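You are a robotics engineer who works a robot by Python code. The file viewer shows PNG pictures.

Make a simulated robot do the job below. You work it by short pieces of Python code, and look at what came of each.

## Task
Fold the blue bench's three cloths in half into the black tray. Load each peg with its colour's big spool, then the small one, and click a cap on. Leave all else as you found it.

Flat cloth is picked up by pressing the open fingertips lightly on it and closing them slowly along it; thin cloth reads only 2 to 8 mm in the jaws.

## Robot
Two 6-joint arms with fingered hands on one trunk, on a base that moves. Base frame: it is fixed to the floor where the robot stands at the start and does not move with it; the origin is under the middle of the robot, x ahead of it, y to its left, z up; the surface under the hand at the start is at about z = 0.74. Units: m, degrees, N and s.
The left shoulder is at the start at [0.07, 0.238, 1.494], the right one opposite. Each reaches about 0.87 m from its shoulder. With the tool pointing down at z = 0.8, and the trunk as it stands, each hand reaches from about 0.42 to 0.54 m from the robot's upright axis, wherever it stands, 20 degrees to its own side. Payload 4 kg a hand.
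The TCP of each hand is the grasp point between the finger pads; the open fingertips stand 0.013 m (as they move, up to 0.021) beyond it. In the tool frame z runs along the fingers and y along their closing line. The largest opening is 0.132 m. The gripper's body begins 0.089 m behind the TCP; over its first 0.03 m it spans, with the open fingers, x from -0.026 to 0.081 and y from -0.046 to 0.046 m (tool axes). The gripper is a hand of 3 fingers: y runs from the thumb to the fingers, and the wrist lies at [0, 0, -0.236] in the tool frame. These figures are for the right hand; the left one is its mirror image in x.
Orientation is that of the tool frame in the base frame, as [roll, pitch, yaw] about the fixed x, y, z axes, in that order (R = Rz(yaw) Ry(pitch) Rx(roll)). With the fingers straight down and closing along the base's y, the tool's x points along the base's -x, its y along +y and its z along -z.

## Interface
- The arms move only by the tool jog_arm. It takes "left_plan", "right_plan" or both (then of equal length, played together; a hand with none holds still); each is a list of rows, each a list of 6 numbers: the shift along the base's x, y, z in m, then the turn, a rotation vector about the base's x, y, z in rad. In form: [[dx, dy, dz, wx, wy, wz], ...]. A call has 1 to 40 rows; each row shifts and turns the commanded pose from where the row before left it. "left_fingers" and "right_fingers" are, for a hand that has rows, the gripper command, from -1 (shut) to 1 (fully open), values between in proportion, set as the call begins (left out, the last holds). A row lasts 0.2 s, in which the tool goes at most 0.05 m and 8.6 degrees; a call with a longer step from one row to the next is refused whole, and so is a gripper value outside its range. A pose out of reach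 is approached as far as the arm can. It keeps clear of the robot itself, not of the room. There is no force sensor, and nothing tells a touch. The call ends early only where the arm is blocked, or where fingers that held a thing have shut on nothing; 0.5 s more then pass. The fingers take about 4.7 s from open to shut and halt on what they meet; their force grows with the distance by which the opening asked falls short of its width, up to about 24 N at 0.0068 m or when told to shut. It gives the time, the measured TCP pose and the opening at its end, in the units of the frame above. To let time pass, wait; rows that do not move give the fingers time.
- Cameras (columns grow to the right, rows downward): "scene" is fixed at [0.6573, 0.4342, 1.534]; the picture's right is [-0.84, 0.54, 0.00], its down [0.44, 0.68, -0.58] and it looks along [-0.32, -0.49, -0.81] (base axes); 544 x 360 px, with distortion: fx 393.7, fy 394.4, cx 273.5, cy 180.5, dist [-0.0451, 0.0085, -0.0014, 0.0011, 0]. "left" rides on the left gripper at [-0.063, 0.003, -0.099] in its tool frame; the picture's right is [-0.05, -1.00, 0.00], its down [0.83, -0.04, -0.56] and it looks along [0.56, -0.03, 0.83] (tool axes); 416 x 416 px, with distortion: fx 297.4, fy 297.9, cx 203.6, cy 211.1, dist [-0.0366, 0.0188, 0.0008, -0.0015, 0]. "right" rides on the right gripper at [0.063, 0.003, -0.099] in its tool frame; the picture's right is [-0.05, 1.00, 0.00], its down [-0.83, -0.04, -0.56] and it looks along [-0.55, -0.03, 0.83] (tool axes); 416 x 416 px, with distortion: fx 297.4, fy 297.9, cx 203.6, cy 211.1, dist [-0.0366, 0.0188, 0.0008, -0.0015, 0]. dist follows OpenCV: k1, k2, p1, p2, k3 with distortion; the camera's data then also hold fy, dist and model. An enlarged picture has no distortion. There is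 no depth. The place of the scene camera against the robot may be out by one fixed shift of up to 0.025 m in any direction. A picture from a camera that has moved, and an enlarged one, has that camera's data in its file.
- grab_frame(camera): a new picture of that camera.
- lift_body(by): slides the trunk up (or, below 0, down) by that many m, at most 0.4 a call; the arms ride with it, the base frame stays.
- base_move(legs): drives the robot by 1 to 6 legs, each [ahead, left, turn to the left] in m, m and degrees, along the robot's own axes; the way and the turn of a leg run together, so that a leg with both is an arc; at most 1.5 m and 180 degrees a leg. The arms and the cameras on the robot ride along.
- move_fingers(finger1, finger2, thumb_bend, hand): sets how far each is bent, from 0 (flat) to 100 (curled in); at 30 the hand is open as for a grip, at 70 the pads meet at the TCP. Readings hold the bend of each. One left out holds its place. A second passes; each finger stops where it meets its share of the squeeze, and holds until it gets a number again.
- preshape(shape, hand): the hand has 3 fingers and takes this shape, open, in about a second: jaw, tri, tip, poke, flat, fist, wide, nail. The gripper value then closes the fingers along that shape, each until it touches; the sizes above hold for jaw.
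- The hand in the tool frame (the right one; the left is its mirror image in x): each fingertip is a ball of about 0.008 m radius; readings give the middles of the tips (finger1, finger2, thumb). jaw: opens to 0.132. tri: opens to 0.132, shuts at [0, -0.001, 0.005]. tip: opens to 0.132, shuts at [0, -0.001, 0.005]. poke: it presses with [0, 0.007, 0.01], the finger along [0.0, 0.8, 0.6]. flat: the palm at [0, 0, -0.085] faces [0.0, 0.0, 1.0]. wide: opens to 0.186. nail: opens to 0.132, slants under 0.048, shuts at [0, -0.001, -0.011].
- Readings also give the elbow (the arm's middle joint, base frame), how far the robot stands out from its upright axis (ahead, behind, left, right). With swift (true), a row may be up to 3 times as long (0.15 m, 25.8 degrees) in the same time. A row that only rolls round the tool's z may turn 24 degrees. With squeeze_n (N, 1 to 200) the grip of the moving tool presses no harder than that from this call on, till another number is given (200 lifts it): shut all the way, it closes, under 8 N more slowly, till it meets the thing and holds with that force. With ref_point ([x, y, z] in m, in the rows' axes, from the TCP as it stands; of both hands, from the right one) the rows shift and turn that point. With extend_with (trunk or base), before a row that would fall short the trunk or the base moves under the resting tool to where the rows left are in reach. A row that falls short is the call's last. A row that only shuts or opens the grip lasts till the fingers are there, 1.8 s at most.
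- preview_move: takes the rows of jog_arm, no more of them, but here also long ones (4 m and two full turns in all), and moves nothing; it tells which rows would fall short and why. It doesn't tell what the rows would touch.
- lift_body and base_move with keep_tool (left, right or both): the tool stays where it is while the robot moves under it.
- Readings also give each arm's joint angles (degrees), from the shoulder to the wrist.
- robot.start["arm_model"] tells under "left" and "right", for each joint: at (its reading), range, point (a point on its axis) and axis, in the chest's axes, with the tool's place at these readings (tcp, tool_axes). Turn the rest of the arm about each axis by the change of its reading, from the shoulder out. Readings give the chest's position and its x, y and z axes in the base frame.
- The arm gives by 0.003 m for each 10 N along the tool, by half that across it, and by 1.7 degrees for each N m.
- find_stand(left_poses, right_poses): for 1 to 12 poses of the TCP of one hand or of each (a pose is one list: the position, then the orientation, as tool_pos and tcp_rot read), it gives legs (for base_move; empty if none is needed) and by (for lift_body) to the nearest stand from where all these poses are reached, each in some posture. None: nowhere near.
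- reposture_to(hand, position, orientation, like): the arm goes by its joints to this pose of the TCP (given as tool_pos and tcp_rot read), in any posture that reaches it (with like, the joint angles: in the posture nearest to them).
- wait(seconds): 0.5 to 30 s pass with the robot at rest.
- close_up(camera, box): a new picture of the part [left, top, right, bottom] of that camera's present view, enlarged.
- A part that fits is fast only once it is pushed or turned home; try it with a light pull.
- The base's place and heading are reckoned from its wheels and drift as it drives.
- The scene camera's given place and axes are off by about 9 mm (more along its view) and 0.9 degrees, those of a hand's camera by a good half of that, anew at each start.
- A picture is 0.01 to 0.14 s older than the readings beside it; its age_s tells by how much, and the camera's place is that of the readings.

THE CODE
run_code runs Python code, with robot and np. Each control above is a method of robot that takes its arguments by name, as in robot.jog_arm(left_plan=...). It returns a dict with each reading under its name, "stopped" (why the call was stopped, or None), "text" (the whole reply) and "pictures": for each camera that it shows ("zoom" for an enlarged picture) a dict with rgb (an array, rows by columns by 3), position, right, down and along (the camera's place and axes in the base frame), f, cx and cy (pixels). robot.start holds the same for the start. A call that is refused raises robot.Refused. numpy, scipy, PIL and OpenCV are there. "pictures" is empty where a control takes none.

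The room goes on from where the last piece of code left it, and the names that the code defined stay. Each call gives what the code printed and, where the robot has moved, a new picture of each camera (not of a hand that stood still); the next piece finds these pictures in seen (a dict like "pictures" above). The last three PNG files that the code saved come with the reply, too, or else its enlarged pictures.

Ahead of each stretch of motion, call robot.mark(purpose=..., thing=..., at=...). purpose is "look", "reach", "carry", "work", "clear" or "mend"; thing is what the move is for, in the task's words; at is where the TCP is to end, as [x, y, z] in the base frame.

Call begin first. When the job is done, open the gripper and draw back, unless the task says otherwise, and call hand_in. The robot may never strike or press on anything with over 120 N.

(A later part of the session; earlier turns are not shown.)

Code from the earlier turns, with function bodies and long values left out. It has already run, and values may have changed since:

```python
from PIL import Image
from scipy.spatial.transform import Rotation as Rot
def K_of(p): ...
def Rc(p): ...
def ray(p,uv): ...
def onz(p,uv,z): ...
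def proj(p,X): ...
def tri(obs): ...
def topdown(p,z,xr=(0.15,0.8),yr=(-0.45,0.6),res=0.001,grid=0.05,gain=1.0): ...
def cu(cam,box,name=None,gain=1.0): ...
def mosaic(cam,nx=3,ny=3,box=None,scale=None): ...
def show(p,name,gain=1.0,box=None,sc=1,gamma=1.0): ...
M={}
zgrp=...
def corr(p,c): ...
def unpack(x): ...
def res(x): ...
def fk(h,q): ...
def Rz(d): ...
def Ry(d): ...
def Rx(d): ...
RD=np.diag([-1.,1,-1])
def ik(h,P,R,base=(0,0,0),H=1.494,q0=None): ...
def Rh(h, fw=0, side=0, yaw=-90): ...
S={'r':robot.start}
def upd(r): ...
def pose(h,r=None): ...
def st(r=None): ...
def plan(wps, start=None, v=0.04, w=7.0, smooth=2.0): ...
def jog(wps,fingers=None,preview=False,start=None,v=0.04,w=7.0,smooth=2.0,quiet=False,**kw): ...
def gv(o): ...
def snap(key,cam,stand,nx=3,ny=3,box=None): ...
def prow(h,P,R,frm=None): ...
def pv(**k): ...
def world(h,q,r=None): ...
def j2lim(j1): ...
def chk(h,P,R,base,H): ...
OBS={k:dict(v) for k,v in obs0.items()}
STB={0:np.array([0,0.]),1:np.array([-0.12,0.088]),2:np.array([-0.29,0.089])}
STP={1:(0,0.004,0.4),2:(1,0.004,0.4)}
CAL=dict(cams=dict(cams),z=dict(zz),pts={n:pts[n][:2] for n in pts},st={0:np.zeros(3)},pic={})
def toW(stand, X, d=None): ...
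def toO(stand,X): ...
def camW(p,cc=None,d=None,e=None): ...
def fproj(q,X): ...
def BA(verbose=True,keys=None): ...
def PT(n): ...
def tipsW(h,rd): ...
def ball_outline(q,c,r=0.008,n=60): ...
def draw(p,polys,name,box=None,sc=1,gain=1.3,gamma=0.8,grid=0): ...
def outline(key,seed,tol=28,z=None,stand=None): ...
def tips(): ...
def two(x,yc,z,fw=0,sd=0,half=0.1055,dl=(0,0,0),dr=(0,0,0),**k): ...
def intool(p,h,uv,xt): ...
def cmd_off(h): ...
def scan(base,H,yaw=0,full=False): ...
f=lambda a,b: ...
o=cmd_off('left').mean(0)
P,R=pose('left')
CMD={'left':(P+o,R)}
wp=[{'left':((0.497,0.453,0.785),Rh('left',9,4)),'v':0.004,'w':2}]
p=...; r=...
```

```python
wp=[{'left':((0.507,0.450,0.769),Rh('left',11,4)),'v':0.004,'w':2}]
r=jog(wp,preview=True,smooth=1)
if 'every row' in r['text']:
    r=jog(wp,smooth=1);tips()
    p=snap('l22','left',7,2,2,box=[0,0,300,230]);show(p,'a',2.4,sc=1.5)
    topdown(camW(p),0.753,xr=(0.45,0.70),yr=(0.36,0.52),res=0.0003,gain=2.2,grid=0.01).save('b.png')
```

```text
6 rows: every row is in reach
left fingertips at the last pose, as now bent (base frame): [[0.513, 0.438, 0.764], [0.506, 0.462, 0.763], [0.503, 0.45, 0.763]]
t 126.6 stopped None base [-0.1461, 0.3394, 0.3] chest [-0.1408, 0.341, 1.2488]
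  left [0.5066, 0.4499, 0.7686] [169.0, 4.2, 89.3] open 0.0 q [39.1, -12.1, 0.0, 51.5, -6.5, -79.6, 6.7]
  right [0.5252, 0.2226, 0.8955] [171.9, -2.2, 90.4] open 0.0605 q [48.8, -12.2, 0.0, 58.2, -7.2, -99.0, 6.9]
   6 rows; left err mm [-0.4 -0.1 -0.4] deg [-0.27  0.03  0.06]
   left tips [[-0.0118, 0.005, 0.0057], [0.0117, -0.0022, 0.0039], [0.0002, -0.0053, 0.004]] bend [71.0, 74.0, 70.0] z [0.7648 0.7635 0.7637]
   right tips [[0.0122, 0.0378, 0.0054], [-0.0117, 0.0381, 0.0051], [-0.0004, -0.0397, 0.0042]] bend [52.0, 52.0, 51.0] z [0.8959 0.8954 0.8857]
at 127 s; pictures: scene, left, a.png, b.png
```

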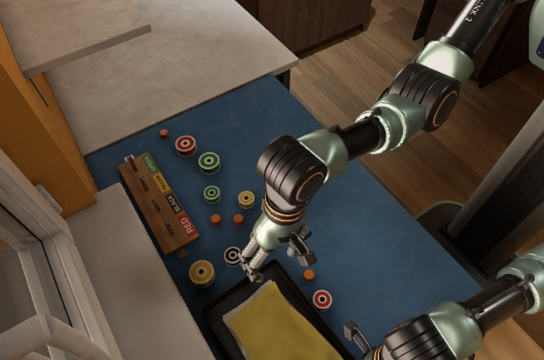

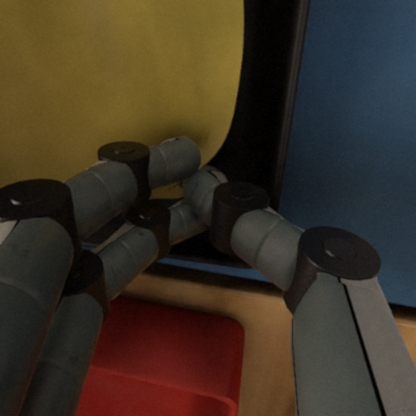

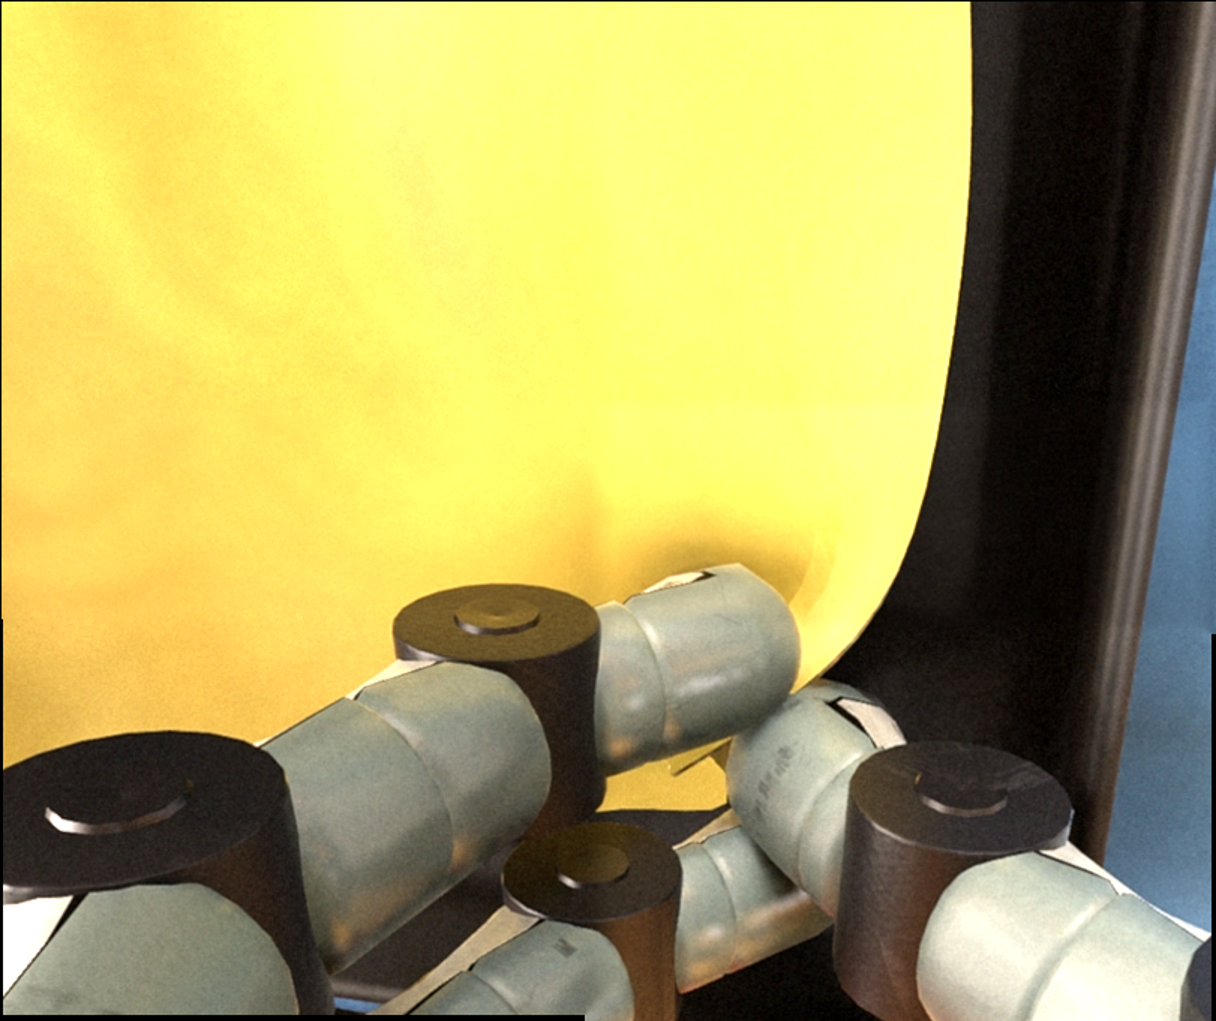

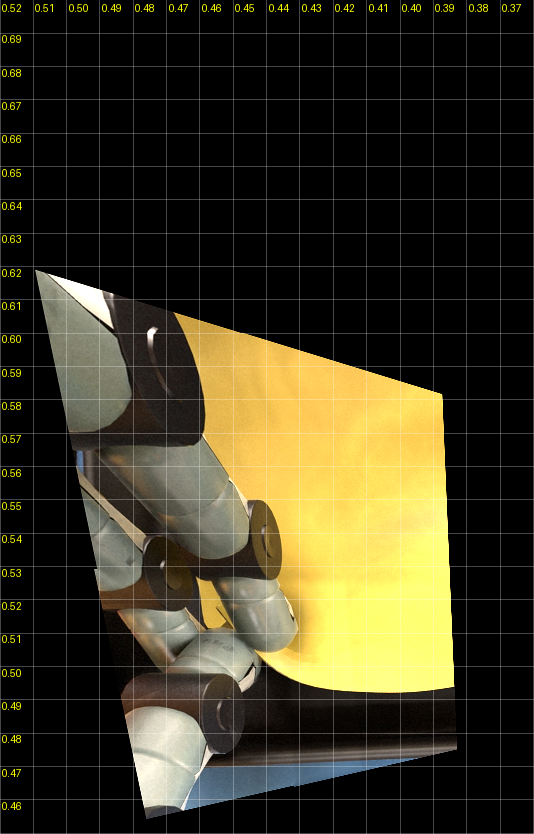

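```python
robot.mark(purpose='clear',thing='yellow cloth',at=[0.525,0.445,0.885])
wp=[{'left':((0.507,0.450,0.782),Rh('left',11,4)),'n':3.5},{'left':((0.525,0.445,0.885),Rh('left',10,2)),'v':0.03}]
r=jog(wp,preview=True,smooth=1)
if 'every row' in r['text']:
    r=jog(wp,smooth=1,fingers={'left':gv(0.03)});tips()
    show(snap('s23','scene',7,2,2,box=[190,250,360,360]),'a',1.5)
    show(snap('l23','left',7,2,2,box=[0,0,330,200]),'b',1.8,sc=1.5);show(snap('r23','right',7,2,2,box=[90,0,416,200]),'c',1.5,sc=1.3)
```

```text
8 rows: every row is in reach
left fingertips at the last pose, as now bent (base frame): [[0.531, 0.433, 0.88], [0.524, 0.457, 0.88], [0.521, 0.445, 0.88]]
t 128.7 stopped None base [-0.1461, 0.3394, 0.3] chest [-0.1406, 0.3409, 1.2488]
  left [0.5252, 0.4451, 0.8851] [169.7, 1.9, 89.3] open 0.0294 q [46.9, -14.5, 0.0, 58.8, -9.7, -95.7, 7.1]
  right [0.5253, 0.2226, 0.8956] [171.9, -2.2, 90.4] open 0.0605 q [48.8, -12.2, 0.0, 58.3, -7.2, -99.0, 6.9]
   8 rows; left err mm [0.2 0.1 0.1] deg [ 0.07 -0.29 -0.34]
   left tips [[-0.012, 0.0231, 0.005], [0.0118, 0.0229, 0.0057], [0.0003, -0.0239, 0.0041]] bend [61.0, 61.0, 61.0] z [0.8847 0.8832 0.8768]
   right tips [[0.0122, 0.0378, 0.0054], [-0.0117, 0.0381, 0.0051], [-0.0004, -0.0397, 0.0042]] bend [52.0, 52.0, 51.0] z [0.896  0.8955 0.8858]
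at 129 s; pictures: scene, left, a.png, b.png, c.png
```

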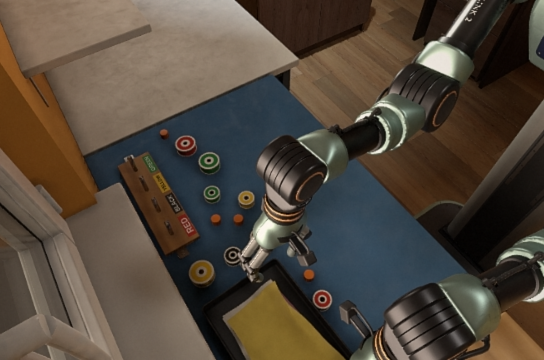

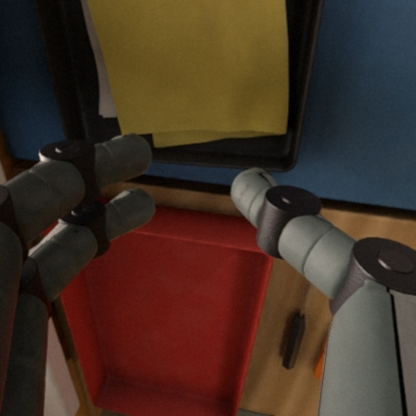

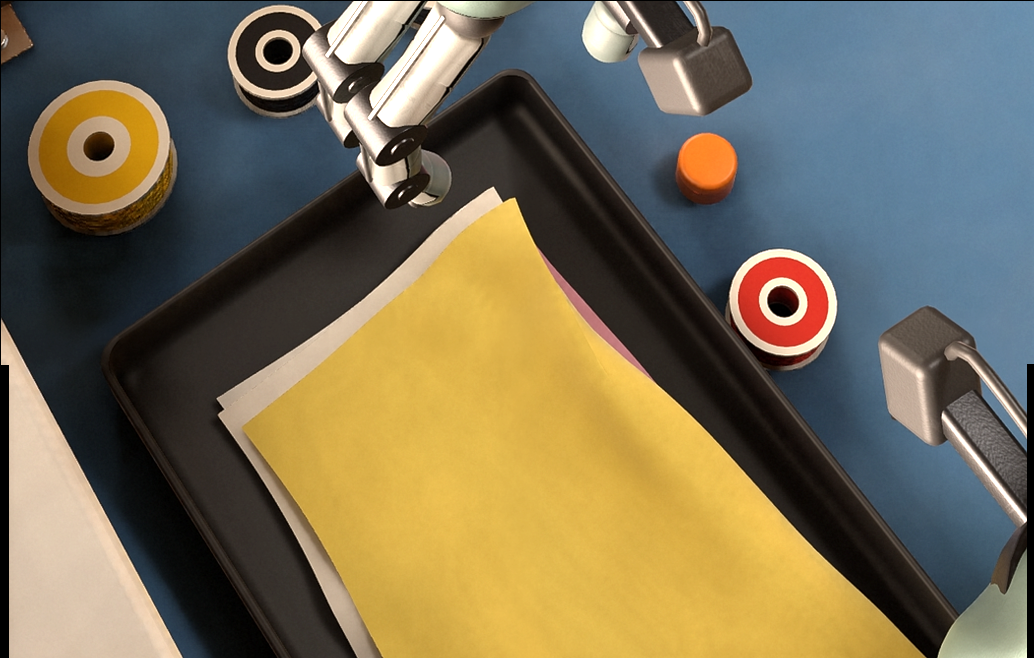

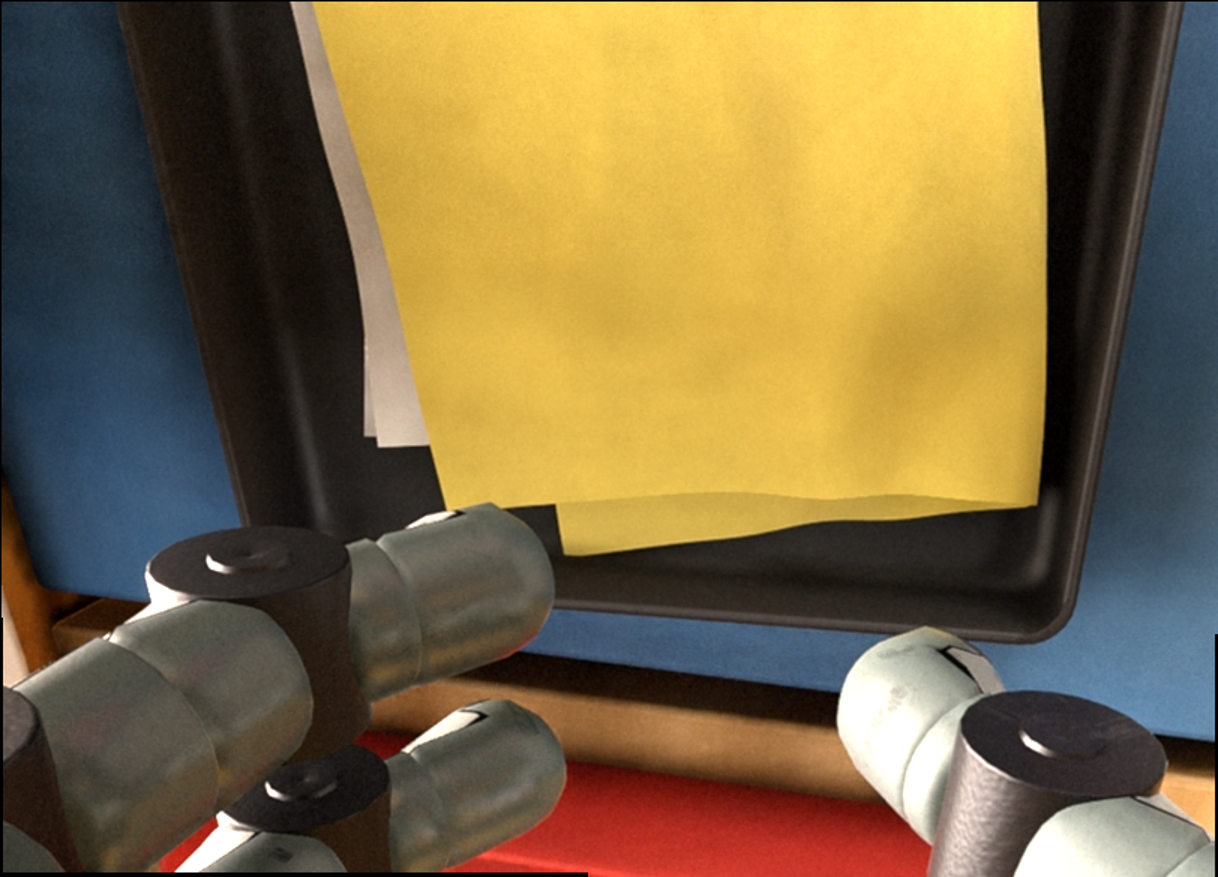

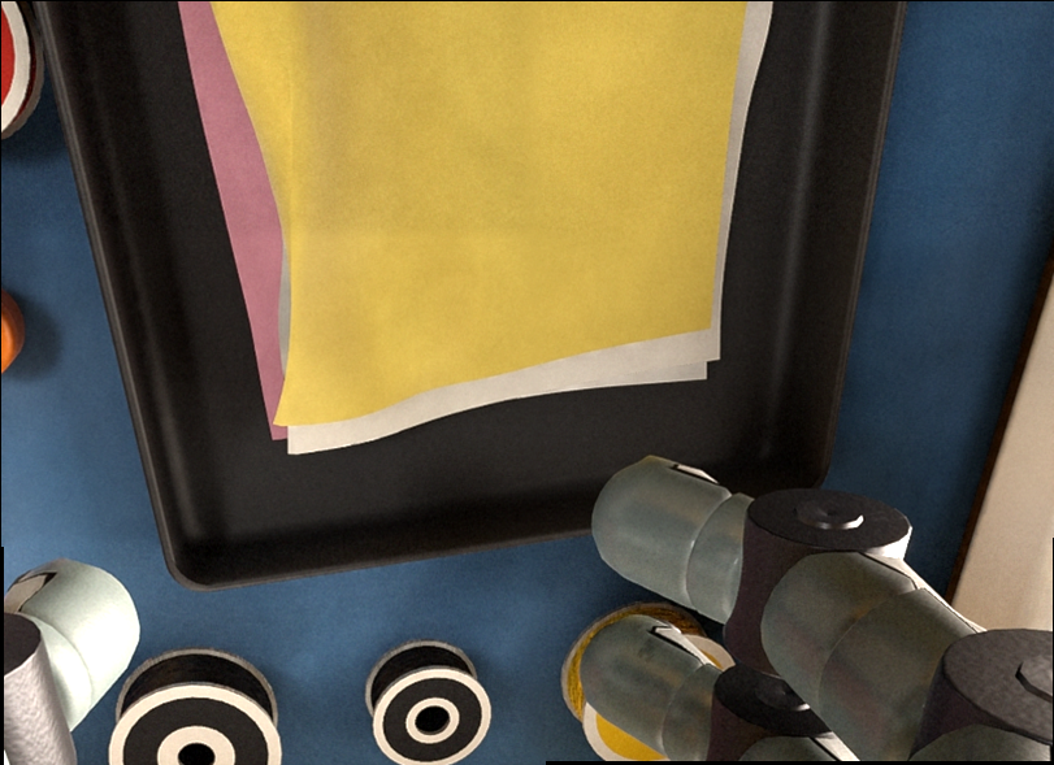

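```python
ql,qr,qs=camW(M['l23']),camW(M['r23']),camW(M['s23'])
c=onz(ql,np.array([(447,512),(565,556)])/1.5,0.754);print('left corners',c,np.linalg.norm(c[0]-c[1]),'fold end',onz(ql,np.array((1036,505))/1.5,0.762))
print('right corner',tri([(qr,np.array((711,329))/1.3),(qs,(242,428))]),'fold end',tri([(qr,np.array((275,424))/1.3),(qs,(515,198))]))
print('white fold end',tri([(qr,np.array((288,454))/1.3),(qs,(493,186))]))
kw=dict(xr=(0.45,0.70),yr=(0.14,0.52),res=0.0004,gain=1.8)
A=np.array(topdown(ql,0.757,**kw));Cc=np.array(topdown(qs,0.757,**kw))
O=np.where((np.arange(A.shape[1])<350)[None,:,None],A,Cc)
Image.fromarray(O).save('a.png')
```

```text
left corners [[0.6099 0.4694 0.754 ]
 [0.5816 0.4766 0.754 ]] 0.029185131830175844 fold end [0.4796 0.4508 0.762 ]
right corner (array([0.6364, 0.2247, 0.7516]), [0.0007, 0.0007]) fold end (array([0.5163, 0.215 , 0.7745]), [0.0003, 0.0003])
white fold end (array([0.519 , 0.205 , 0.7674]), [0.0001, 0.0001])
at 129 s; pictures: a.png
```

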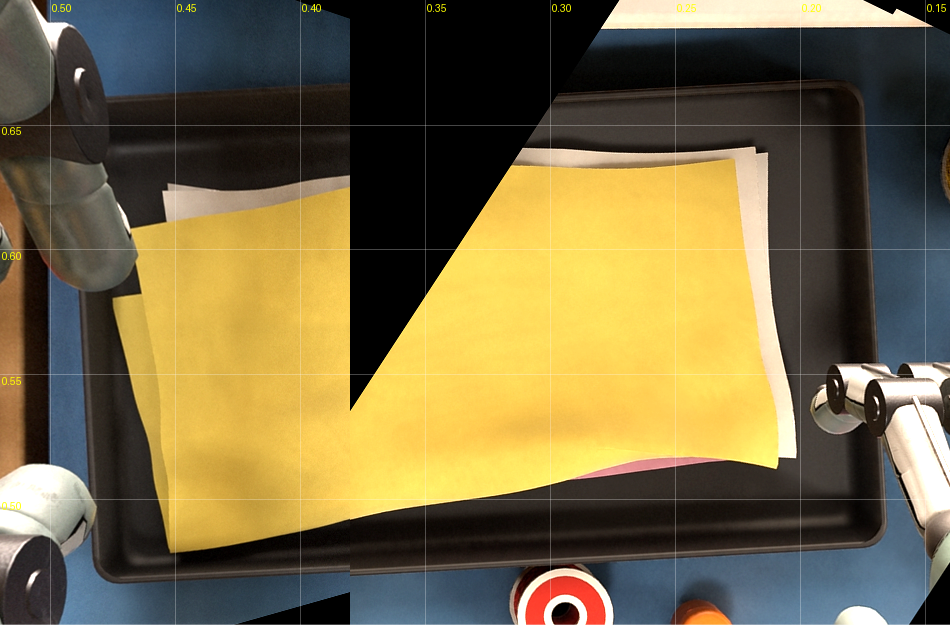

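```python
robot.mark(purpose='reach',thing='big black spool',at=[0.485,0.112,0.77])
r=upd(robot.base_move(legs=[[-0.008,-0.2735,30.0]]));st();print(r['stands out'])
STB[8]=np.array(r['robot x, y, heading'][:2]);STP[8]=(7,0.008,1.0);CAL['st'][8]=CAL['st'][7].copy()
show(snap('r24','right',8,3,3),'b',1.4,gamma=0.8);show(snap('l24','left',8,2,2),'c',1.4,gamma=0.8)
```

```text
t 130.8 stopped None base [-0.0752, 0.0796, 30.2] chest [-0.0759, 0.0806, 1.2488]
  left [0.4477, 0.5056, 0.8846] [169.7, 1.9, 119.5] open 0.0294 q [47.0, -14.4, 0.0, 58.6, -9.7, -95.7, 7.2]
  right [0.5593, 0.3128, 0.8957] [171.9, -2.1, 120.6] open 0.0605 q [48.8, -12.2, 0.0, 58.3, -7.2, -99.0, 6.9]
[0.73, 0.26, 0.31, 0.3]
at 131 s; pictures: scene, right, left, b.png, c.png
```

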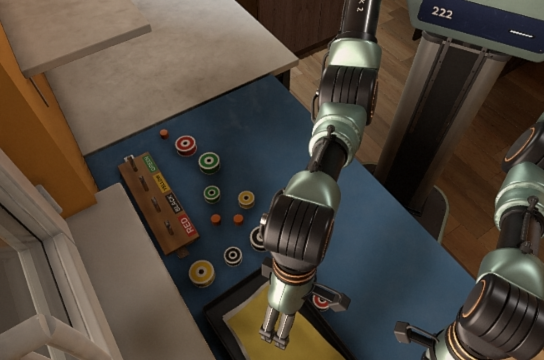

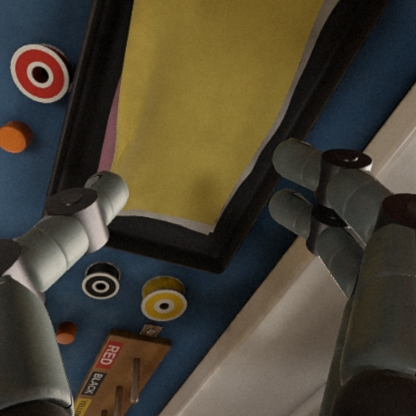

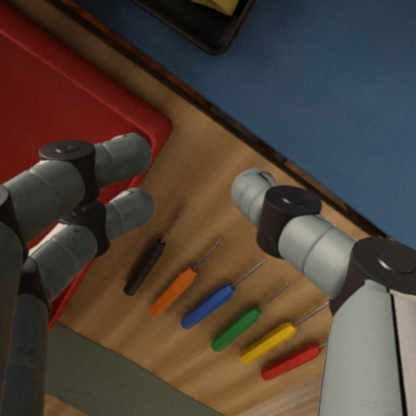

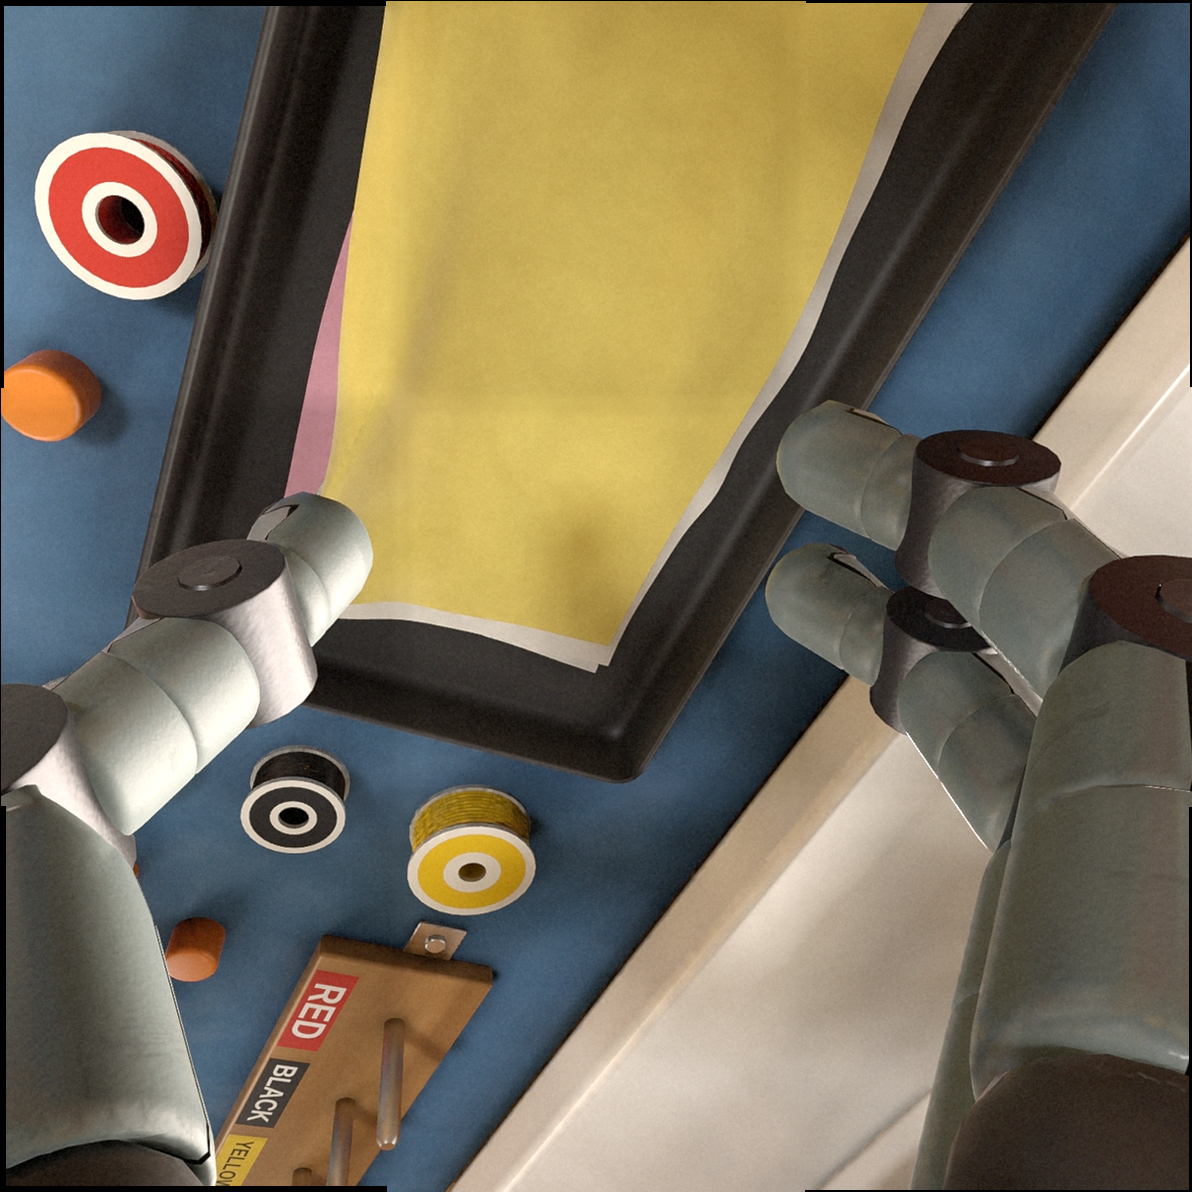

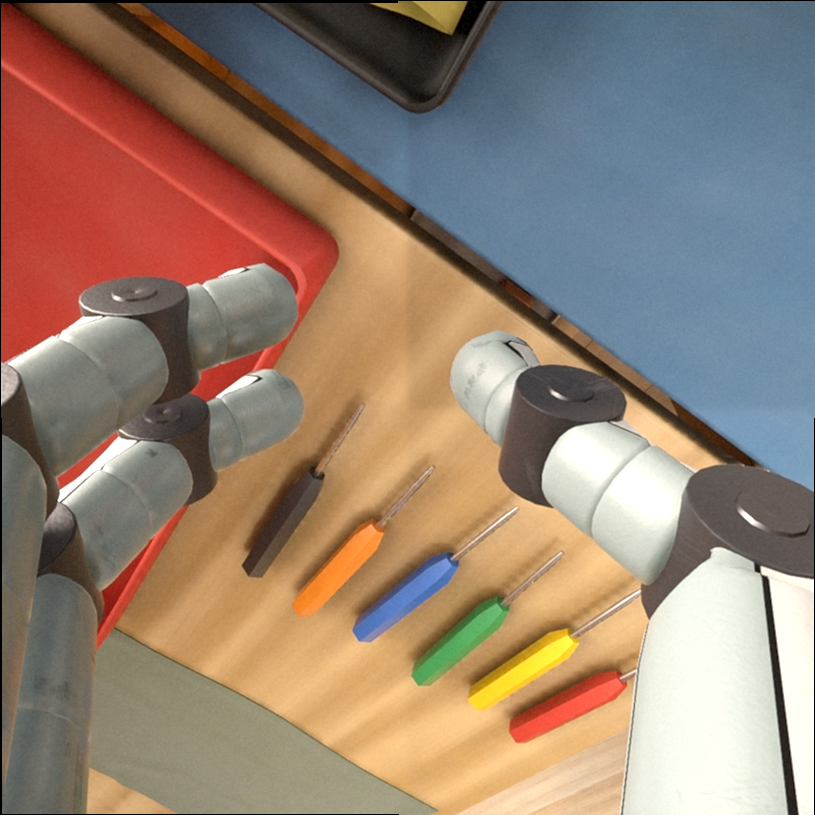

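```python
OBS['r24']=dict(RS=(120,219),KS=(293,816),YB=(472,871),pR=(387,1146),c2=(190,965))
BA()
def Rt(yaw=0,tilt=0,bear=0):
    # right hand, yaw about z; fingers lean by tilt towards the bearing
    ax=Rz(bear)@np.array([0,-1.,0])
    return Rot.from_rotvec(ax*np.radians(tilt)).as_matrix()@Rz(yaw)@RD
print(Rt(0,30,-90)[:,2])
B8=tuple(S['r']['robot x, y, heading'])
for P,R in(((0.49,0.07,0.92),Rt(-65,33,-70)),((0.50,0.10,0.90),Rt(-65,33,-65)),((0.52,0.10,0.91),Rt(-65,35,-65))):
    print(ik('right',P,R,B8,1.249,q0=S['r']['right_joint angles']))
    cam=np.array(P)+R@np.array([0.063,0.003,-0.099]);Rcam=np.array([[-0.05,1,0],[-0.83,-0.04,-0.56],[-0.55,-0.03,0.83]])@R.T
    for X in((0.49,-0.31,1.055),(0.75,-0.31,1.055)):
        c=Rcam@(np.array(X)-cam);print('   px',c[:2]/c[2]*297+np.array([203,211]))
```

```text
rms 0.5
scene [-0.0055  0.015  -0.0198 -0.0168  0.0034  0.0033] +- [0.0022 0.0021 0.0016 0.0021 0.0023 0.0017]
left [ 0.0033  0.0045  0.0071  0.0014  0.0069 -0.0184] +- [0.0007 0.0008 0.0009 0.0012 0.0017 0.0016]
right [ 0.0003  0.0029 -0.0042 -0.0019  0.0081 -0.01  ] +- [0.0005 0.0006 0.0009 0.0009 0.0014 0.0014]
{'big': (np.float64(0.7632), np.float64(0.001)), 'cap': (np.float64(0.755), np.float64(0.001)), 'cl': (np.float64(0.7414), np.float64(0.0009)), 'pg': (np.float64(0.8064), np.float64(0.001)), 'rk': (np.float64(0.7494), np.float64(0.0011)), 'sm': (np.float64(0.7591), np.float64(0.001)), 't': (np.float64(0.7386), np.float64(0.0014))}
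stand 1 [-0.0028 -0.0004 -0.0006] +- [0.0006 0.001  0.0015]
stand 2 [-0.0024 -0.0025 -0.0022] +- [0.0007 0.0011 0.0013]
stand 3 [-0.0048 -0.0021 -0.0028] +- [0.001  0.0014 0.0019]
stand 4 [-0.0055 -0.0028 -0.0014] +- [0.0011 0.0016 0.0021]
stand 5 [-0.0049 -0.0024 -0.0024] +- [0.0012 0.0017 0.0022]
stand 6 [-0.0035 -0.0016 -0.0049] +- [0.001  0.0017 0.002 ]
stand 7 [-0.0034  0.0018 -0.0075] +- [0.0013 0.0019 0.0025]
stand 8 [-0.0067  0.0004 -0.0041] +- [0.001  0.0017 0.0024]
big res [('s2', 'rNL', [0.9, -2.5]), ('r24', 'pR', [1.3, -2.7])]
[ 0.    -0.5   -0.866]
(array([  20. ,  -16.3,    0. ,  100.6,  -57.1, -115. ,  -18. ]), 21.7)
   px [ 92.7283 408.0164]
   px [264.438  399.1723]
(array([  23.7,  -16. ,    0. ,   93.4,  -53.1, -114.7,  -12.4]), 0.0)
   px [ 81.2123 428.8635]
   px [250.1147 407.7087]
(array([  27.2,  -14.4,    0. ,   89.4,  -53.2, -114.6,  -12. ]), 0.0)
   px [ 69.1556 409.62  ]
   px [238.0423 389.6918]
at 131 s; pictures: none, as the robot has not moved
```

```python
best=[]
for x in(0.52,0.56):
  for y in(0.10,0.05):
    for z in(0.89,0.91):
      for yaw,tl in((-55,38),(-62,40),(-50,36)):
        P=(x,y,z);R=Rt(yaw,tl,yaw)
        q,e=ik('right',P,R,B8,1.249,q0=S['r']['right_joint angles'])
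        cam=np.array(P)+R@np.array([0.063,0.003,-0.099]);Rcam=np.array([[-0.05,1,0],[-0.83,-0.04,-0.56],[-0.55,-0.03,0.83]])@R.T
        px=[(lambda c:(c[:2]/c[2]*297+np.array([203,211])).round())(Rcam@(np.array(X)-cam)) for X in((0.55,-0.31,1.055),(0.75,-0.31,1.055))]
        if e<0.5 and q[1]-j2lim(q[0])>1 and q[5]>-113: print(P,yaw,tl,q,px)
```

```text
(0.56, 0.1, 0.89) -62 40 [  30.4  -11.8    0.    78.6  -53.  -107.6   -9.3] [array([ 73., 398.]), array([202., 377.])]
(0.56, 0.1, 0.91) -62 40 [  31.4  -12.2    0.    80.6  -54.1 -109.6  -11.7] [array([ 75., 382.]), array([201., 364.])]
(0.56, 0.1, 0.91) -50 36 [  26.7  -11.5    0.    90.4  -48.7 -106.3  -24.1] [array([ -6., 416.]), array([143., 390.])]
(0.56, 0.05, 0.89) -55 38 [  22.7   -5.9    0.    92.7  -45.9 -106.8  -20.1] [array([ 32., 428.]), array([183., 397.])]
(0.56, 0.05, 0.89) -62 40 [  25.5   -6.5    0.    87.3  -49.1 -109.   -13.4] [array([ 76., 409.]), array([216., 384.])]
(0.56, 0.05, 0.89) -50 36 [  21.1   -4.8    0.    96.2  -42.1 -106.1  -24.6] [array([ -6., 448.]), array([159., 411.])]
(0.56, 0.05, 0.91) -55 38 [  24.    -6.1    0.    94.5  -46.8 -109.1  -22.4] [array([ 35., 408.]), array([183., 382.])]
(0.56, 0.05, 0.91) -62 40 [  26.7   -6.7    0.    89.2  -50.2 -111.1  -15.9] [array([ 77., 391.]), array([215., 370.])]
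(0.56, 0.05, 0.91) -50 36 [  22.5   -5.     0.    97.9  -42.9 -108.6  -26.8] [array([ -2., 426.]), array([159., 395.])]
at 131 s; pictures: none, as the robot has not moved
```

```python
wp=[{'right':((0.56,0.085,0.91),Rt(-60,40,-61)),'v':0.035,'w':6}]
r=jog(wp,preview=True)
if 'every row' in r['text']:
    robot.mark(purpose='look',thing='shelf beside the green peg',at=[0.56,0.085,0.91])
    r=jog(wp,fingers={'right':gv(0.068)})
    show(snap('r25','right',8,3,3),'b',1.4,gamma=0.8)
```

```text
10 rows: every row is in reach
right fingertips at the last pose, as now bent (base frame): [[0.59, 0.108, 0.898], [0.599, 0.092, 0.913], [0.527, 0.062, 0.907]]
t 133.2 stopped None base [-0.0751, 0.0794, 30.2] chest [-0.0752, 0.0786, 1.2488]
  left [0.4485, 0.5042, 0.8847] [169.7, 1.8, 119.5] open 0.0294 q [47.1, -14.4, 0.0, 58.5, -9.6, -95.6, 7.2]
  right [0.5604, 0.0831, 0.9095] [-179.0, 40.0, 120.5] open 0.0672 q [30.3, -10.8, 0.0, 83.5, -53.2, -109.6, -14.9]
   10 rows; right err mm [ 0.4 -1.9 -0.5] deg [-0.07  0.1   0.09]
at 133 s; pictures: scene, right, b.png
```

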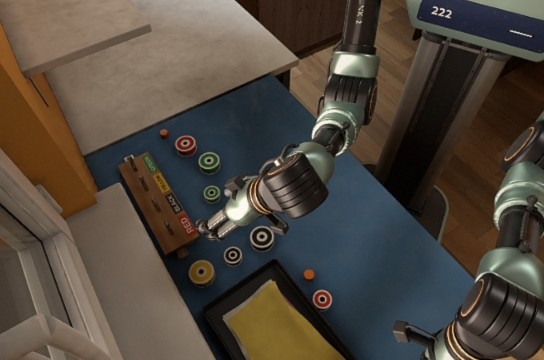

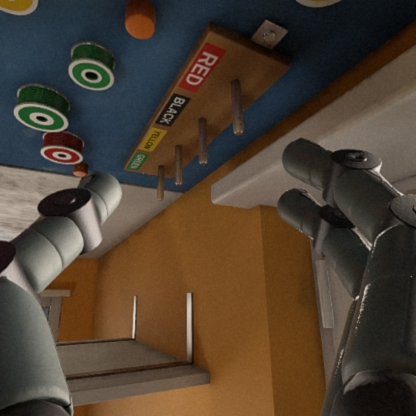

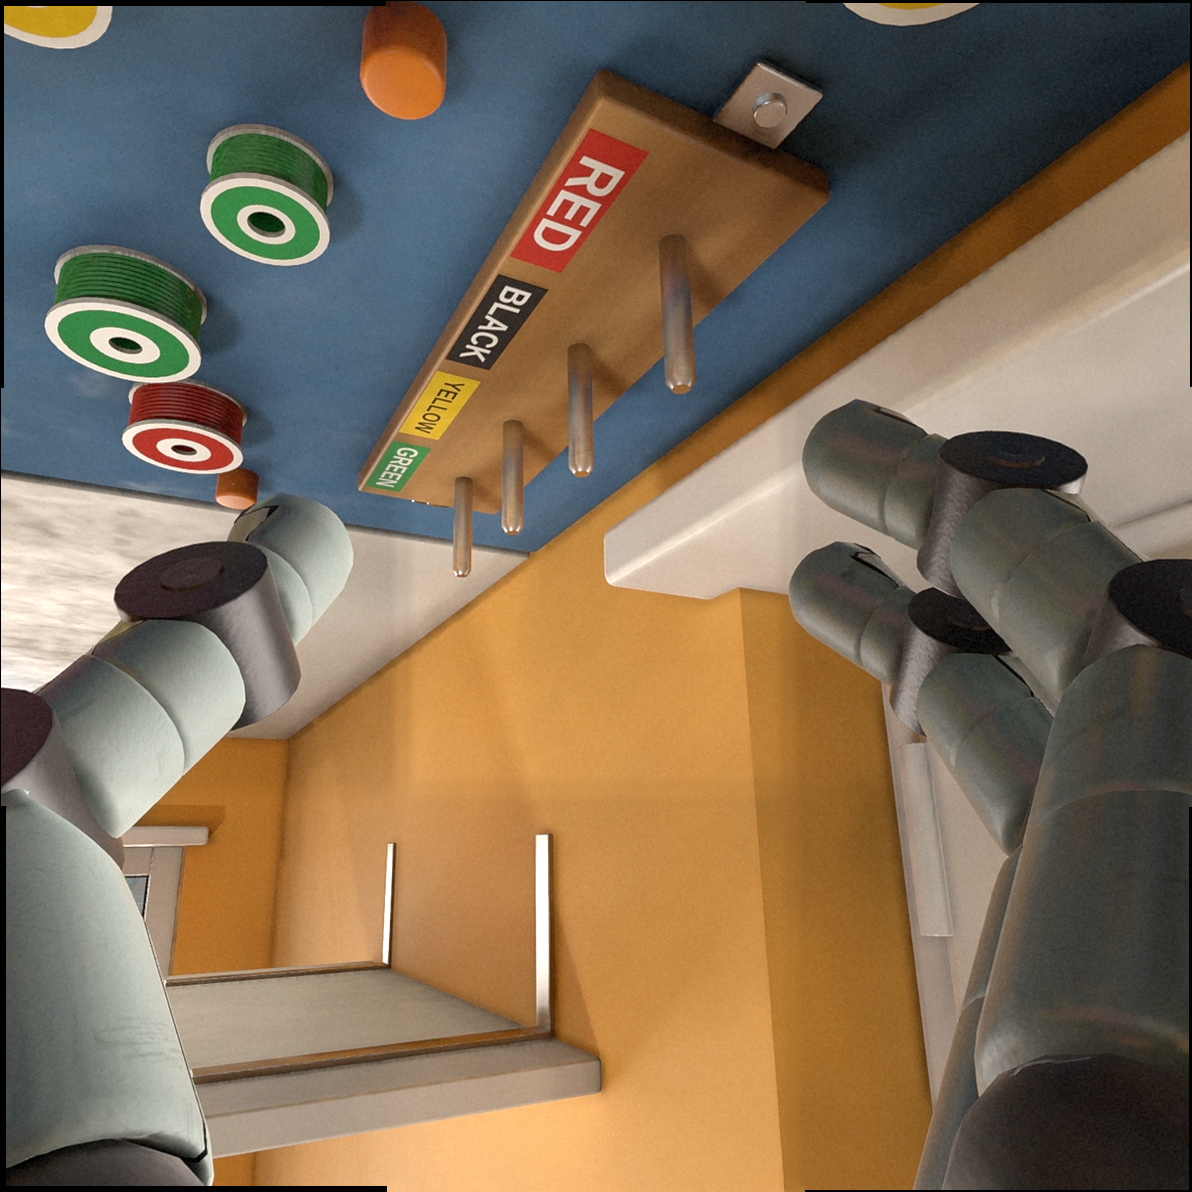

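```python
OBS['r25']=dict(GS=(265.5,222),GB=(125,345),RB=(185,450),c2=(401,90),pR=(680.5,389.5),pK=(581.5,474),pY=(513,532),pG=(462,574.5))
BA()
qr,qs=camW(M['r25']),camW(M['s2'])
print('shelf top back',tri([(qr,(600,1091)),(qs,(78,205))]),'bottom back',tri([(qr,(599,1059)),(qs,(84,225))]))
print('bracket end',tri([(qr,(544,834)),(qs,(152,305))]))
X=tri([(qr,(600,1091)),(qs,(78,205))])[0];print('front',onz(qs,(440,77),X[2]))
print('sill',tri([(qr,(609,583)),(qs,(359,520))]))
print('peg feet',onz(qr,[(673,243),(580,350),(512,425),(463,481)],CAL['z']['rk']))
for n in('pR','pK','pY','pG','KB','YB','GB','RB'): print(n,PT(n),toO(8,PT(n)))
# wrist housing of the left arm at the start
q0=camW(M['s0']);W=np.array([0.486,0.191,1.217])
for nm,uv in(('face centre',(868,378)),('knob',(880,392))):
    v=ray(q0,uv)[0];o=q0['position'];t=np.linalg.lstsq(v[[0,2],None],(W-o)[[0,2]],rcond=None)[0][0];print(nm,o+v*t-W)
print('px per m',q0['f']/((W-q0['position'])@q0['along']),proj(q0,W))
```

```text
rms 0.55
scene [-0.0053  0.0144 -0.0215 -0.0169  0.0037  0.0044] +- [0.0022 0.0021 0.0014 0.0021 0.0022 0.0016]
left [ 0.0029  0.0055  0.006   0.0019  0.0063 -0.0173] +- [0.0007 0.0007 0.0008 0.0012 0.0016 0.0015]
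right [ 0.0008  0.0033 -0.0055 -0.0018  0.0066 -0.0091] +- [0.0005 0.0006 0.0007 0.0009 0.0013 0.0012]
{'big': (np.float64(0.7644), np.float64(0.0009)), 'cap': (np.float64(0.7563), np.float64(0.0009)), 'cl': (np.float64(0.7424), np.float64(0.0009)), 'pg': (np.float64(0.8077), np.float64(0.0009)), 'rk': (np.float64(0.7505), np.float64(0.001)), 'sm': (np.float64(0.7601), np.float64(0.0009)), 't': (np.float64(0.7397), np.float64(0.0014))}
stand 1 [-0.0029 -0.0002 -0.0005] +- [0.0006 0.001  0.0015]
stand 2 [-0.0028 -0.0022 -0.0022] +- [0.0007 0.0011 0.0013]
stand 3 [-0.0046 -0.0021 -0.0027] +- [0.001  0.0014 0.0019]
stand 4 [-0.0057 -0.0024 -0.0014] +- [0.0011 0.0016 0.0021]
stand 5 [-0.0048 -0.0025 -0.0021] +- [0.0012 0.0017 0.0022]
stand 6 [-0.0043 -0.0016 -0.0049] +- [0.0009 0.0017 0.002 ]
stand 7 [-0.0034  0.0017 -0.0072] +- [0.0013 0.0019 0.0025]
stand 8 [-0.0058  0.0017 -0.005 ] +- [0.0008 0.0013 0.0019]
big res [('s2', 'rNL', [0.9, -2.6]), ('r24', 'pR', [1.2, -2.7]), ('r25', 'c2', [1.8, -2.9])]
shelf top back (array([ 0.7474, -0.2646,  1.0799]), [0.0014, 0.0014]) bottom back (array([ 0.7501, -0.2674,  1.0643]), [0.0001, 0.0001])
bracket end (array([ 0.7468, -0.329 ,  0.9416]), [0.0015, 0.0015])
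front [ 0.4972 -0.2675  1.0799]
sill (array([ 0.6896, -0.1391,  0.8312]), [0.0001, 0.0001])
peg feet [[ 0.6451 -0.0127  0.7505]
 [ 0.6463 -0.0843  0.7505]
 [ 0.6463 -0.1564  0.7505]
 [ 0.6472 -0.2288  0.7505]]
pR [ 0.6443 -0.0106  0.8077] [ 0.6505 -0.0086  0.8077]
pK [ 0.6449 -0.0803  0.8077] [ 0.6515 -0.0784  0.8077]
pY [ 0.6452 -0.15    0.8077] [ 0.6521 -0.148   0.8077]
pG [ 0.6455 -0.2198  0.8077] [ 0.6528 -0.2179  0.8077]
KB [0.4821 0.112  0.7644] [0.4877 0.1132 0.7644]
YB [0.6311 0.1113 0.7644] [0.6367 0.1131 0.7644]
GB [ 0.4802 -0.1376  0.7644] [ 0.4871 -0.1365  0.7644]
RB [ 0.5051 -0.2211  0.7644] [ 0.5123 -0.2198  0.7644]
face centre [ 0.0013  0.0352 -0.0007]
knob [ 0.0015  0.0437 -0.0009]
px per m 2416.9772748222204 [820.8313 322.0012]
at 133 s; pictures: none, as the robot has not moved
```

```python
STAND=8
def boxd(P,lo,hi):
    d=np.maximum(np.maximum(np.array(lo)-P,P-np.array(hi)),0);return np.linalg.norm(d,axis=-1)
def cyld(P,c,r,z0,z1):
    a=np.maximum(np.linalg.norm(P[:,:2]-c[:2],axis=1)-r,0);b=np.maximum(np.maximum(z0-P[:,2],P[:,2]-z1),0);return np.hypot(a,b)
def seg(a,b,r,n=8): return [np.r_[a+(b-a)*t,r] for t in np.linspace(0,1,n)]
def arm_spheres(q,base,H):
    p,R,pts=fk('right',q);Rb=Rz(base[2]);o=np.array([base[0],base[1],H])+Rb@np.array([0.0065,0.003,0])*0
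    W=lambda x:Rb@x+o
    sh,el,wr=W(pts[1]),W(pts[3]),W(pts[5]);tz=Rb@R[:,2];fa=(wr-W(pts[4]))/np.linalg.norm(wr-W(pts[4]))
    ax=np.cross(fa,tz);ax/=np.linalg.norm(ax)
    Sg=seg(sh,el,0.06)+seg(el,W(pts[4]),0.052,4)+seg(W(pts[4]),wr,0.042)+seg(wr-ax*0.012,wr+ax*0.012,0.053,3)+seg(wr,W(p)-tz*0.11,0.04,5)
    Sg+=[np.r_[W(p)+Rb@R@np.array([0.085,0,-0.13]),0.03]]
    return np.array(Sg)
def finger_spheres(P,R,o):
    L=[];h=o/2
    for x in(0.012,-0.012):
        a,b,c,d=np.array([x,h+0.008,0.005]),np.array([x,0.021+h*1.04,-0.012]),np.array([x,0.040+h*0.6,-0.042]),np.array([x,0.025,-0.09])
        L+=seg(a,b,0.0085,3)+seg(b,c,0.010,5)+seg(c,d,0.012,5)
    a,b,c,d=np.array([0,-h-0.009,0.004]),np.array([0,-0.019-h*0.85,-0.016]),np.array([0,-0.044-h*0.38,-0.043]),np.array([0,-0.03,-0.09])
    L+=seg(a,b,0.009,3)+seg(b,c,0.0105,5)+seg(c,d,0.0125,5)
    L=np.array(L);L[:,:3]=L[:,:3]@R.T+P;return L
LOAD={n:0 for n in('pR','pK','pY','pG')}
ONB={n:1 for n in('RB','GB','KB','YB','GS','KS','RS','YS','c1','c2','c3','c4')}
RAD=dict(big=0.025,sm=0.019,cap=0.011)
def clear(P,R,o,q0=None,skip=(),base=None,H=None):
    base=base or tuple(S['r']['robot x, y, heading']);H=H or S['r']['chest position'][2]
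    q,e=ik('right',P,R,base,H,q0=q0 if q0 is not None else [25,25,0,70,25,-95,-60])
    A=arm_spheres(q,base,H);F=finger_spheres(np.array(P),R,o)
    Aw=toW(STAND,A[:,:3]);Fw=toW(STAND,F[:,:3]);out={}
    out['shelf']=(np.minimum(boxd(Aw,(0.496,-1.1,1.061),(0.75,-0.264,1.082)),boxd(Aw,(0.52,-0.34,1.05),(0.75,-0.32,1.062)))-A[:,3]).min()
    out['wall']=(0.748-Aw[:,0]-A[:,3]).min()
    out['sill']=(boxd(Fw,(0.688,-0.143,0.80),(0.8,1,0.831))-F[:,3]).min()
    out['table']=(Fw[:,2]-F[:,3]-0.74).min()
    out['rack']=(boxd(Fw,(0.594,-0.26,0.7),(0.681,0.031,0.7525))-F[:,3]).min()
    out['tray']=(boxd(Fw,(0.478,0.166,0.7),(0.68,0.49,0.76))-F[:,3]).min()
    for n,l in LOAD.items():
        if n in skip: continue
        d=cyld(Fw,PT(n),0.005,0.75,0.808)
        for k,(r_,z0,z1) in enumerate(((0.026,0.752,0.776),(0.02,0.776,0.796),(0.011,0.796,0.814))):
            if l>k: d=np.minimum(d,cyld(Fw,PT(n),r_,z0,z1))
        out[n]=(d-F[:,3]).min()
    for n in ONB:
        if ONB[n] and n not in skip: out[n]=(cyld(Fw,PT(n),RAD[zgrp[n]],0.74,PT(n)[2])-F[:,3]).min()
    return q,e,out
def rep(tag,*a,thr=0.012,**k):
    q,e,o=clear(*a,**k)
    print(tag,'q',q[[0,1,3,4,5,6]],'e',e,'shelf',round(o['shelf']*1000),{n:round(v*1000) for n,v in o.items() if v<thr and n!='shelf'})
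def RL(yaw=0,lean=0): return Rt(yaw,lean,yaw)   # lean about the closing axis, wrist towards the camera's side
def at(n,z): return np.r_[toO(STAND,PT(n))[:2],z]
for yaw,ln in((0,0),(-90,10),(-90,13),(-70,13),(-90,16)):
    for z in(0.772,0.81,0.845): rep(f'G {yaw} {ln} {z}',at('pG',z),RL(yaw,ln),0.056,skip=('pG',))
for z in(0.777,0.81,0.845): rep(f'Y {z}',at('pY',z),RL(0,0),0.056,skip=('pY',))
for yaw,ln in((0,0),(-45,10),(-80,12)):
    for z in(0.759,0.79): rep(f'RB {yaw} {ln} {z}',at('RB',z),RL(yaw,ln),0.066,skip=('RB',))
for yaw,ln in((0,0),(0,10),(-30,10),(-45,10),(-70,10),(-45,14)):
    for z in(0.756,0.77): rep(f'c1 {yaw} {ln} {z}',at('c1',z),RL(yaw,ln),0.036,skip=('c1','RB'))
for n in('KB','YB','GB'): rep(n,at(n,0.759),RL(0,0),0.068,skip=(n,))
```

```text
G 0 0 0.772 q [ 30.2  43.2  44.4  36.4 -84.5 -89.3] e 0.0 shelf 6 {'rack': 6, 'pY': 2}
G 0 0 0.81 q [ 28.3  46.2  52.1  39.4 -90.2 -86.1] e 0.0 shelf -23 {}
G 0 0 0.845 q [ 27.9  48.8  57.4  41.8 -94.8 -83.8] e 0.0 shelf -26 {}
G -90 10 0.772 q [ 30.4  39.5  47.9  23.4 -86.9   5.5] e 0.0 shelf 34 {'rack': 4}
G -90 10 0.81 q [ 29.1  42.2  55.2  26.  -93.2   7.2] e 0.0 shelf 17 {}
G -90 10 0.845 q [ 29.1  44.6  60.3  28.1 -98.2   8.4] e 0.0 shelf 13 {}
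G -90 13 0.772 q [ 30.7  38.3  48.2  19.2 -87.6   6.5] e 0.0 shelf 44 {'rack': 3}
G -90 13 0.81 q [ 29.5  40.9  55.6  21.8 -94.    7.8] e 0.0 shelf 29 {}
G -90 13 0.845 q [ 29.5  43.1  60.7  23.8 -99.2   8.7] e 0.0 shelf 23 {}
G -70 13 0.772 q [ 24.4  40.2  56.3  23.2 -85.4 -10. ] e 0.0 shelf 42 {'rack': 3}
G -70 13 0.81 q [ 23.6  43.1  62.8  25.9 -91.1  -8.5] e 0.0 shelf 26 {}
G -70 13 0.845 q [ 23.8  45.7  67.4  28.3 -95.9  -7.4] e 0.0 shelf 14 {}
G -90 16 0.772 q [ 31.1  36.9  48.3  15.1 -88.1   7.4] e 0.0 shelf 56 {'rack': 3}
G -90 16 0.81 q [ 29.9  39.5  55.8  17.6 -94.7   8.3] e 0.0 shelf 41 {}
G -90 16 0.845 q [  30.    41.6   61.    19.5 -100.     8.9] e 0.0 shelf 33 {}
Y 0.777 q [ 30.4  37.5  52.   31.6 -88.8 -81.8] e 0.0 shelf 54 {'rack': 11, 'pK': 4, 'pG': 3}
Y 0.81 q [ 29.8  39.6  57.9  33.6 -93.8 -79.7] e 0.0 shelf 44 {}
Y 0.845 q [ 30.1  41.7  62.6  35.6 -98.7 -77.8] e 0.0 shelf 35 {}
RB 0 0 0.759 q [-16.6  63.   88.5  63.4 -72.9 -61.1] e 0.0 shelf 18 {'table': 6, 'GB': -1}
RB 0 0 0.79 q [-21.8  72.3  92.8  71.2 -69.2 -57. ] e 0.0 shelf -9 {}
RB -45 10 0.759 q [-20.7  62.6  96.4  50.2 -71.2  -5.6] e 0.0 shelf 37 {'table': 3}
RB -45 10 0.79 q [-26.2  73.5 100.6  58.  -67.1   0.5] e 0.0 shelf 17 {}
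RB -80 12 0.759 q [-11.5  54.6  92.7  43.  -84.9  23.9] e 0.0 shelf 49 {'table': 3}
RB -80 12 0.79 q [-13.9  61.2  97.   49.1 -85.2  27.9] e 0.0 shelf 32 {}
c1 0 0 0.756 q [-13.   64.4  73.4  68.9 -70.5 -75.7] e 0.0 shelf 6 {'table': 3}
c1 0 0 0.77 q [-15.5  67.8  75.5  72.2 -69.7 -74.1] e 0.0 shelf -8 {}
c1 0 10 0.756 q [-32.   75.7  83.2  74.9 -47.6 -64.6] e 0.0 shelf 14 {'table': 0}
c1 0 10 0.77 q [-42.2  86.4  85.2  84.3 -38.8 -61.5] e 0.0 shelf 1 {}
c1 -30 10 0.756 q [-25.7  70.8  84.2  63.9 -57.1 -31.1] e 0.0 shelf 17 {'table': 0}
c1 -30 10 0.77 q [-30.4  76.7  86.3  68.5 -53.8 -28.3] e 0.0 shelf 3 {}
c1 -45 10 0.756 q [-21.6  67.7  83.6  59.7 -62.9 -16.8] e 0.0 shelf 17 {'table': 0}
c1 -45 10 0.77 q [-25.   72.4  85.6  63.6 -61.  -14.4] e 0.0 shelf 3 {}
c1 -70 10 0.756 q [-14.5  62.9  80.8  54.8 -72.2   4.9] e 0.0 shelf 17 {'table': 0}
c1 -70 10 0.77 q [-16.7  66.3  83.   57.9 -71.6   6.8] e 0.0 shelf 3 {}
c1 -45 14 0.756 q [-23.9  68.1  86.8  54.2 -61.5 -11.2] e 0.0 shelf 20 {'table': 0}
c1 -45 14 0.77 q [-27.5  73.2  88.9  58.  -59.4  -8.3] e 0.0 shelf 6 {}
KB q [  15.8    3.    87.7    3.  -103.7  -59.9] e 0.0 shelf 301 {'table': 6, 'tray': -3}
YB q [ 46.5   9.2  37.7   6.3 -84.8 -67.1] e 0.0 shelf 238 {'table': 6, 'tray': -2}
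GB q [-10.9  50.6  98.5  49.7 -84.7 -53.2] e 0.0 shelf 77 {'table': 6, 'RB': 11}
at 133 s; pictures: none, as the robot has not moved
```

```python
_clear=clear
def clear(P,R,o,**k):
    q,e,out=_clear(P,R,o,**k)
    F=finger_spheres(np.array(P),R,o);Fw=(toW(STAND,F[:,:3])-np.array([0.483,0.166,0]))@Rz(3.1)
    out['tray']=(boxd(Fw,(0,0,0.7),(0.192,0.32,0.76))-F[:,3]).min()
    return q,e,out
CMDR=[None]
def go(wps,o=None,sq=None,check=True,**k):
    # right hand only; wps: (P,R,opts)
    W=[dict(right=(np.array(w[0],float),w[1]),**(w[2] if len(w)>2 else {})) for w in wps]
    start={'right':CMDR[0]} if CMDR[0] is not None else None
    if check:
        rows,_=plan(W,start,k.get('v',0.04),k.get('w',7.0),k.get('smooth',2.0))
        t=robot.preview_move(right_plan=np.round(rows['right'],6).tolist())['text']
        if 'every row' not in t: raise RuntimeError(t)
    kw={} if sq is None else {'squeeze_n':sq}
    r=jog(W,fingers=None if o is None else {'right':-1 if o==0 else gv(o)},start=start,quiet=True,**k,**kw)
    CMDR[0]=(W[-1]['right'][0],W[-1]['right'][1])
    print('   t',r['time_s'],r['stopped'],r['right_tool_pos'],r['right_tcp_rot'],'open',r['right_opening'],'q',r['right_joint angles'])
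    if r['stopped'] or 'out of reach' in r['text']: CMDR[0]=None;raise RuntimeError(r['text'])
    return r
rep('KB',at('KB',0.760),RL(10,0),0.060,skip=('KB',));rep('YB',at('YB',0.760),RL(0,0),0.060,skip=('YB',))
robot.mark(purpose='reach',thing='big black spool',at=at('KB',0.76).round(3).tolist())
r=go([(at('KB',0.815),RL(10,0),dict(w=7))],o=0.060)
show(snap('r26','right',8,3,3),'b',1.4,gamma=0.8)
```

```text
KB q [  15.8    3.    87.9    3.  -103.8  -69.9] e 0.0 shelf 301 {'table': 7, 'tray': 0}
YB q [ 46.4   9.2  38.    6.3 -85.  -67.1] e 0.0 shelf 238 {'table': 7, 'tray': 6}
   14 rows; right err mm [ 0.2 -0.8  1. ] deg [ 0.   0.  -0.2]
   t 136.5 None [0.4879, 0.1124, 0.816] [180.0, 0.0, -170.2] open 0.0595 q [19.0, 3.1, 0.0, 94.5, 3.1, -113.2, -69.2]
at 136 s; pictures: scene, right, b.png
```

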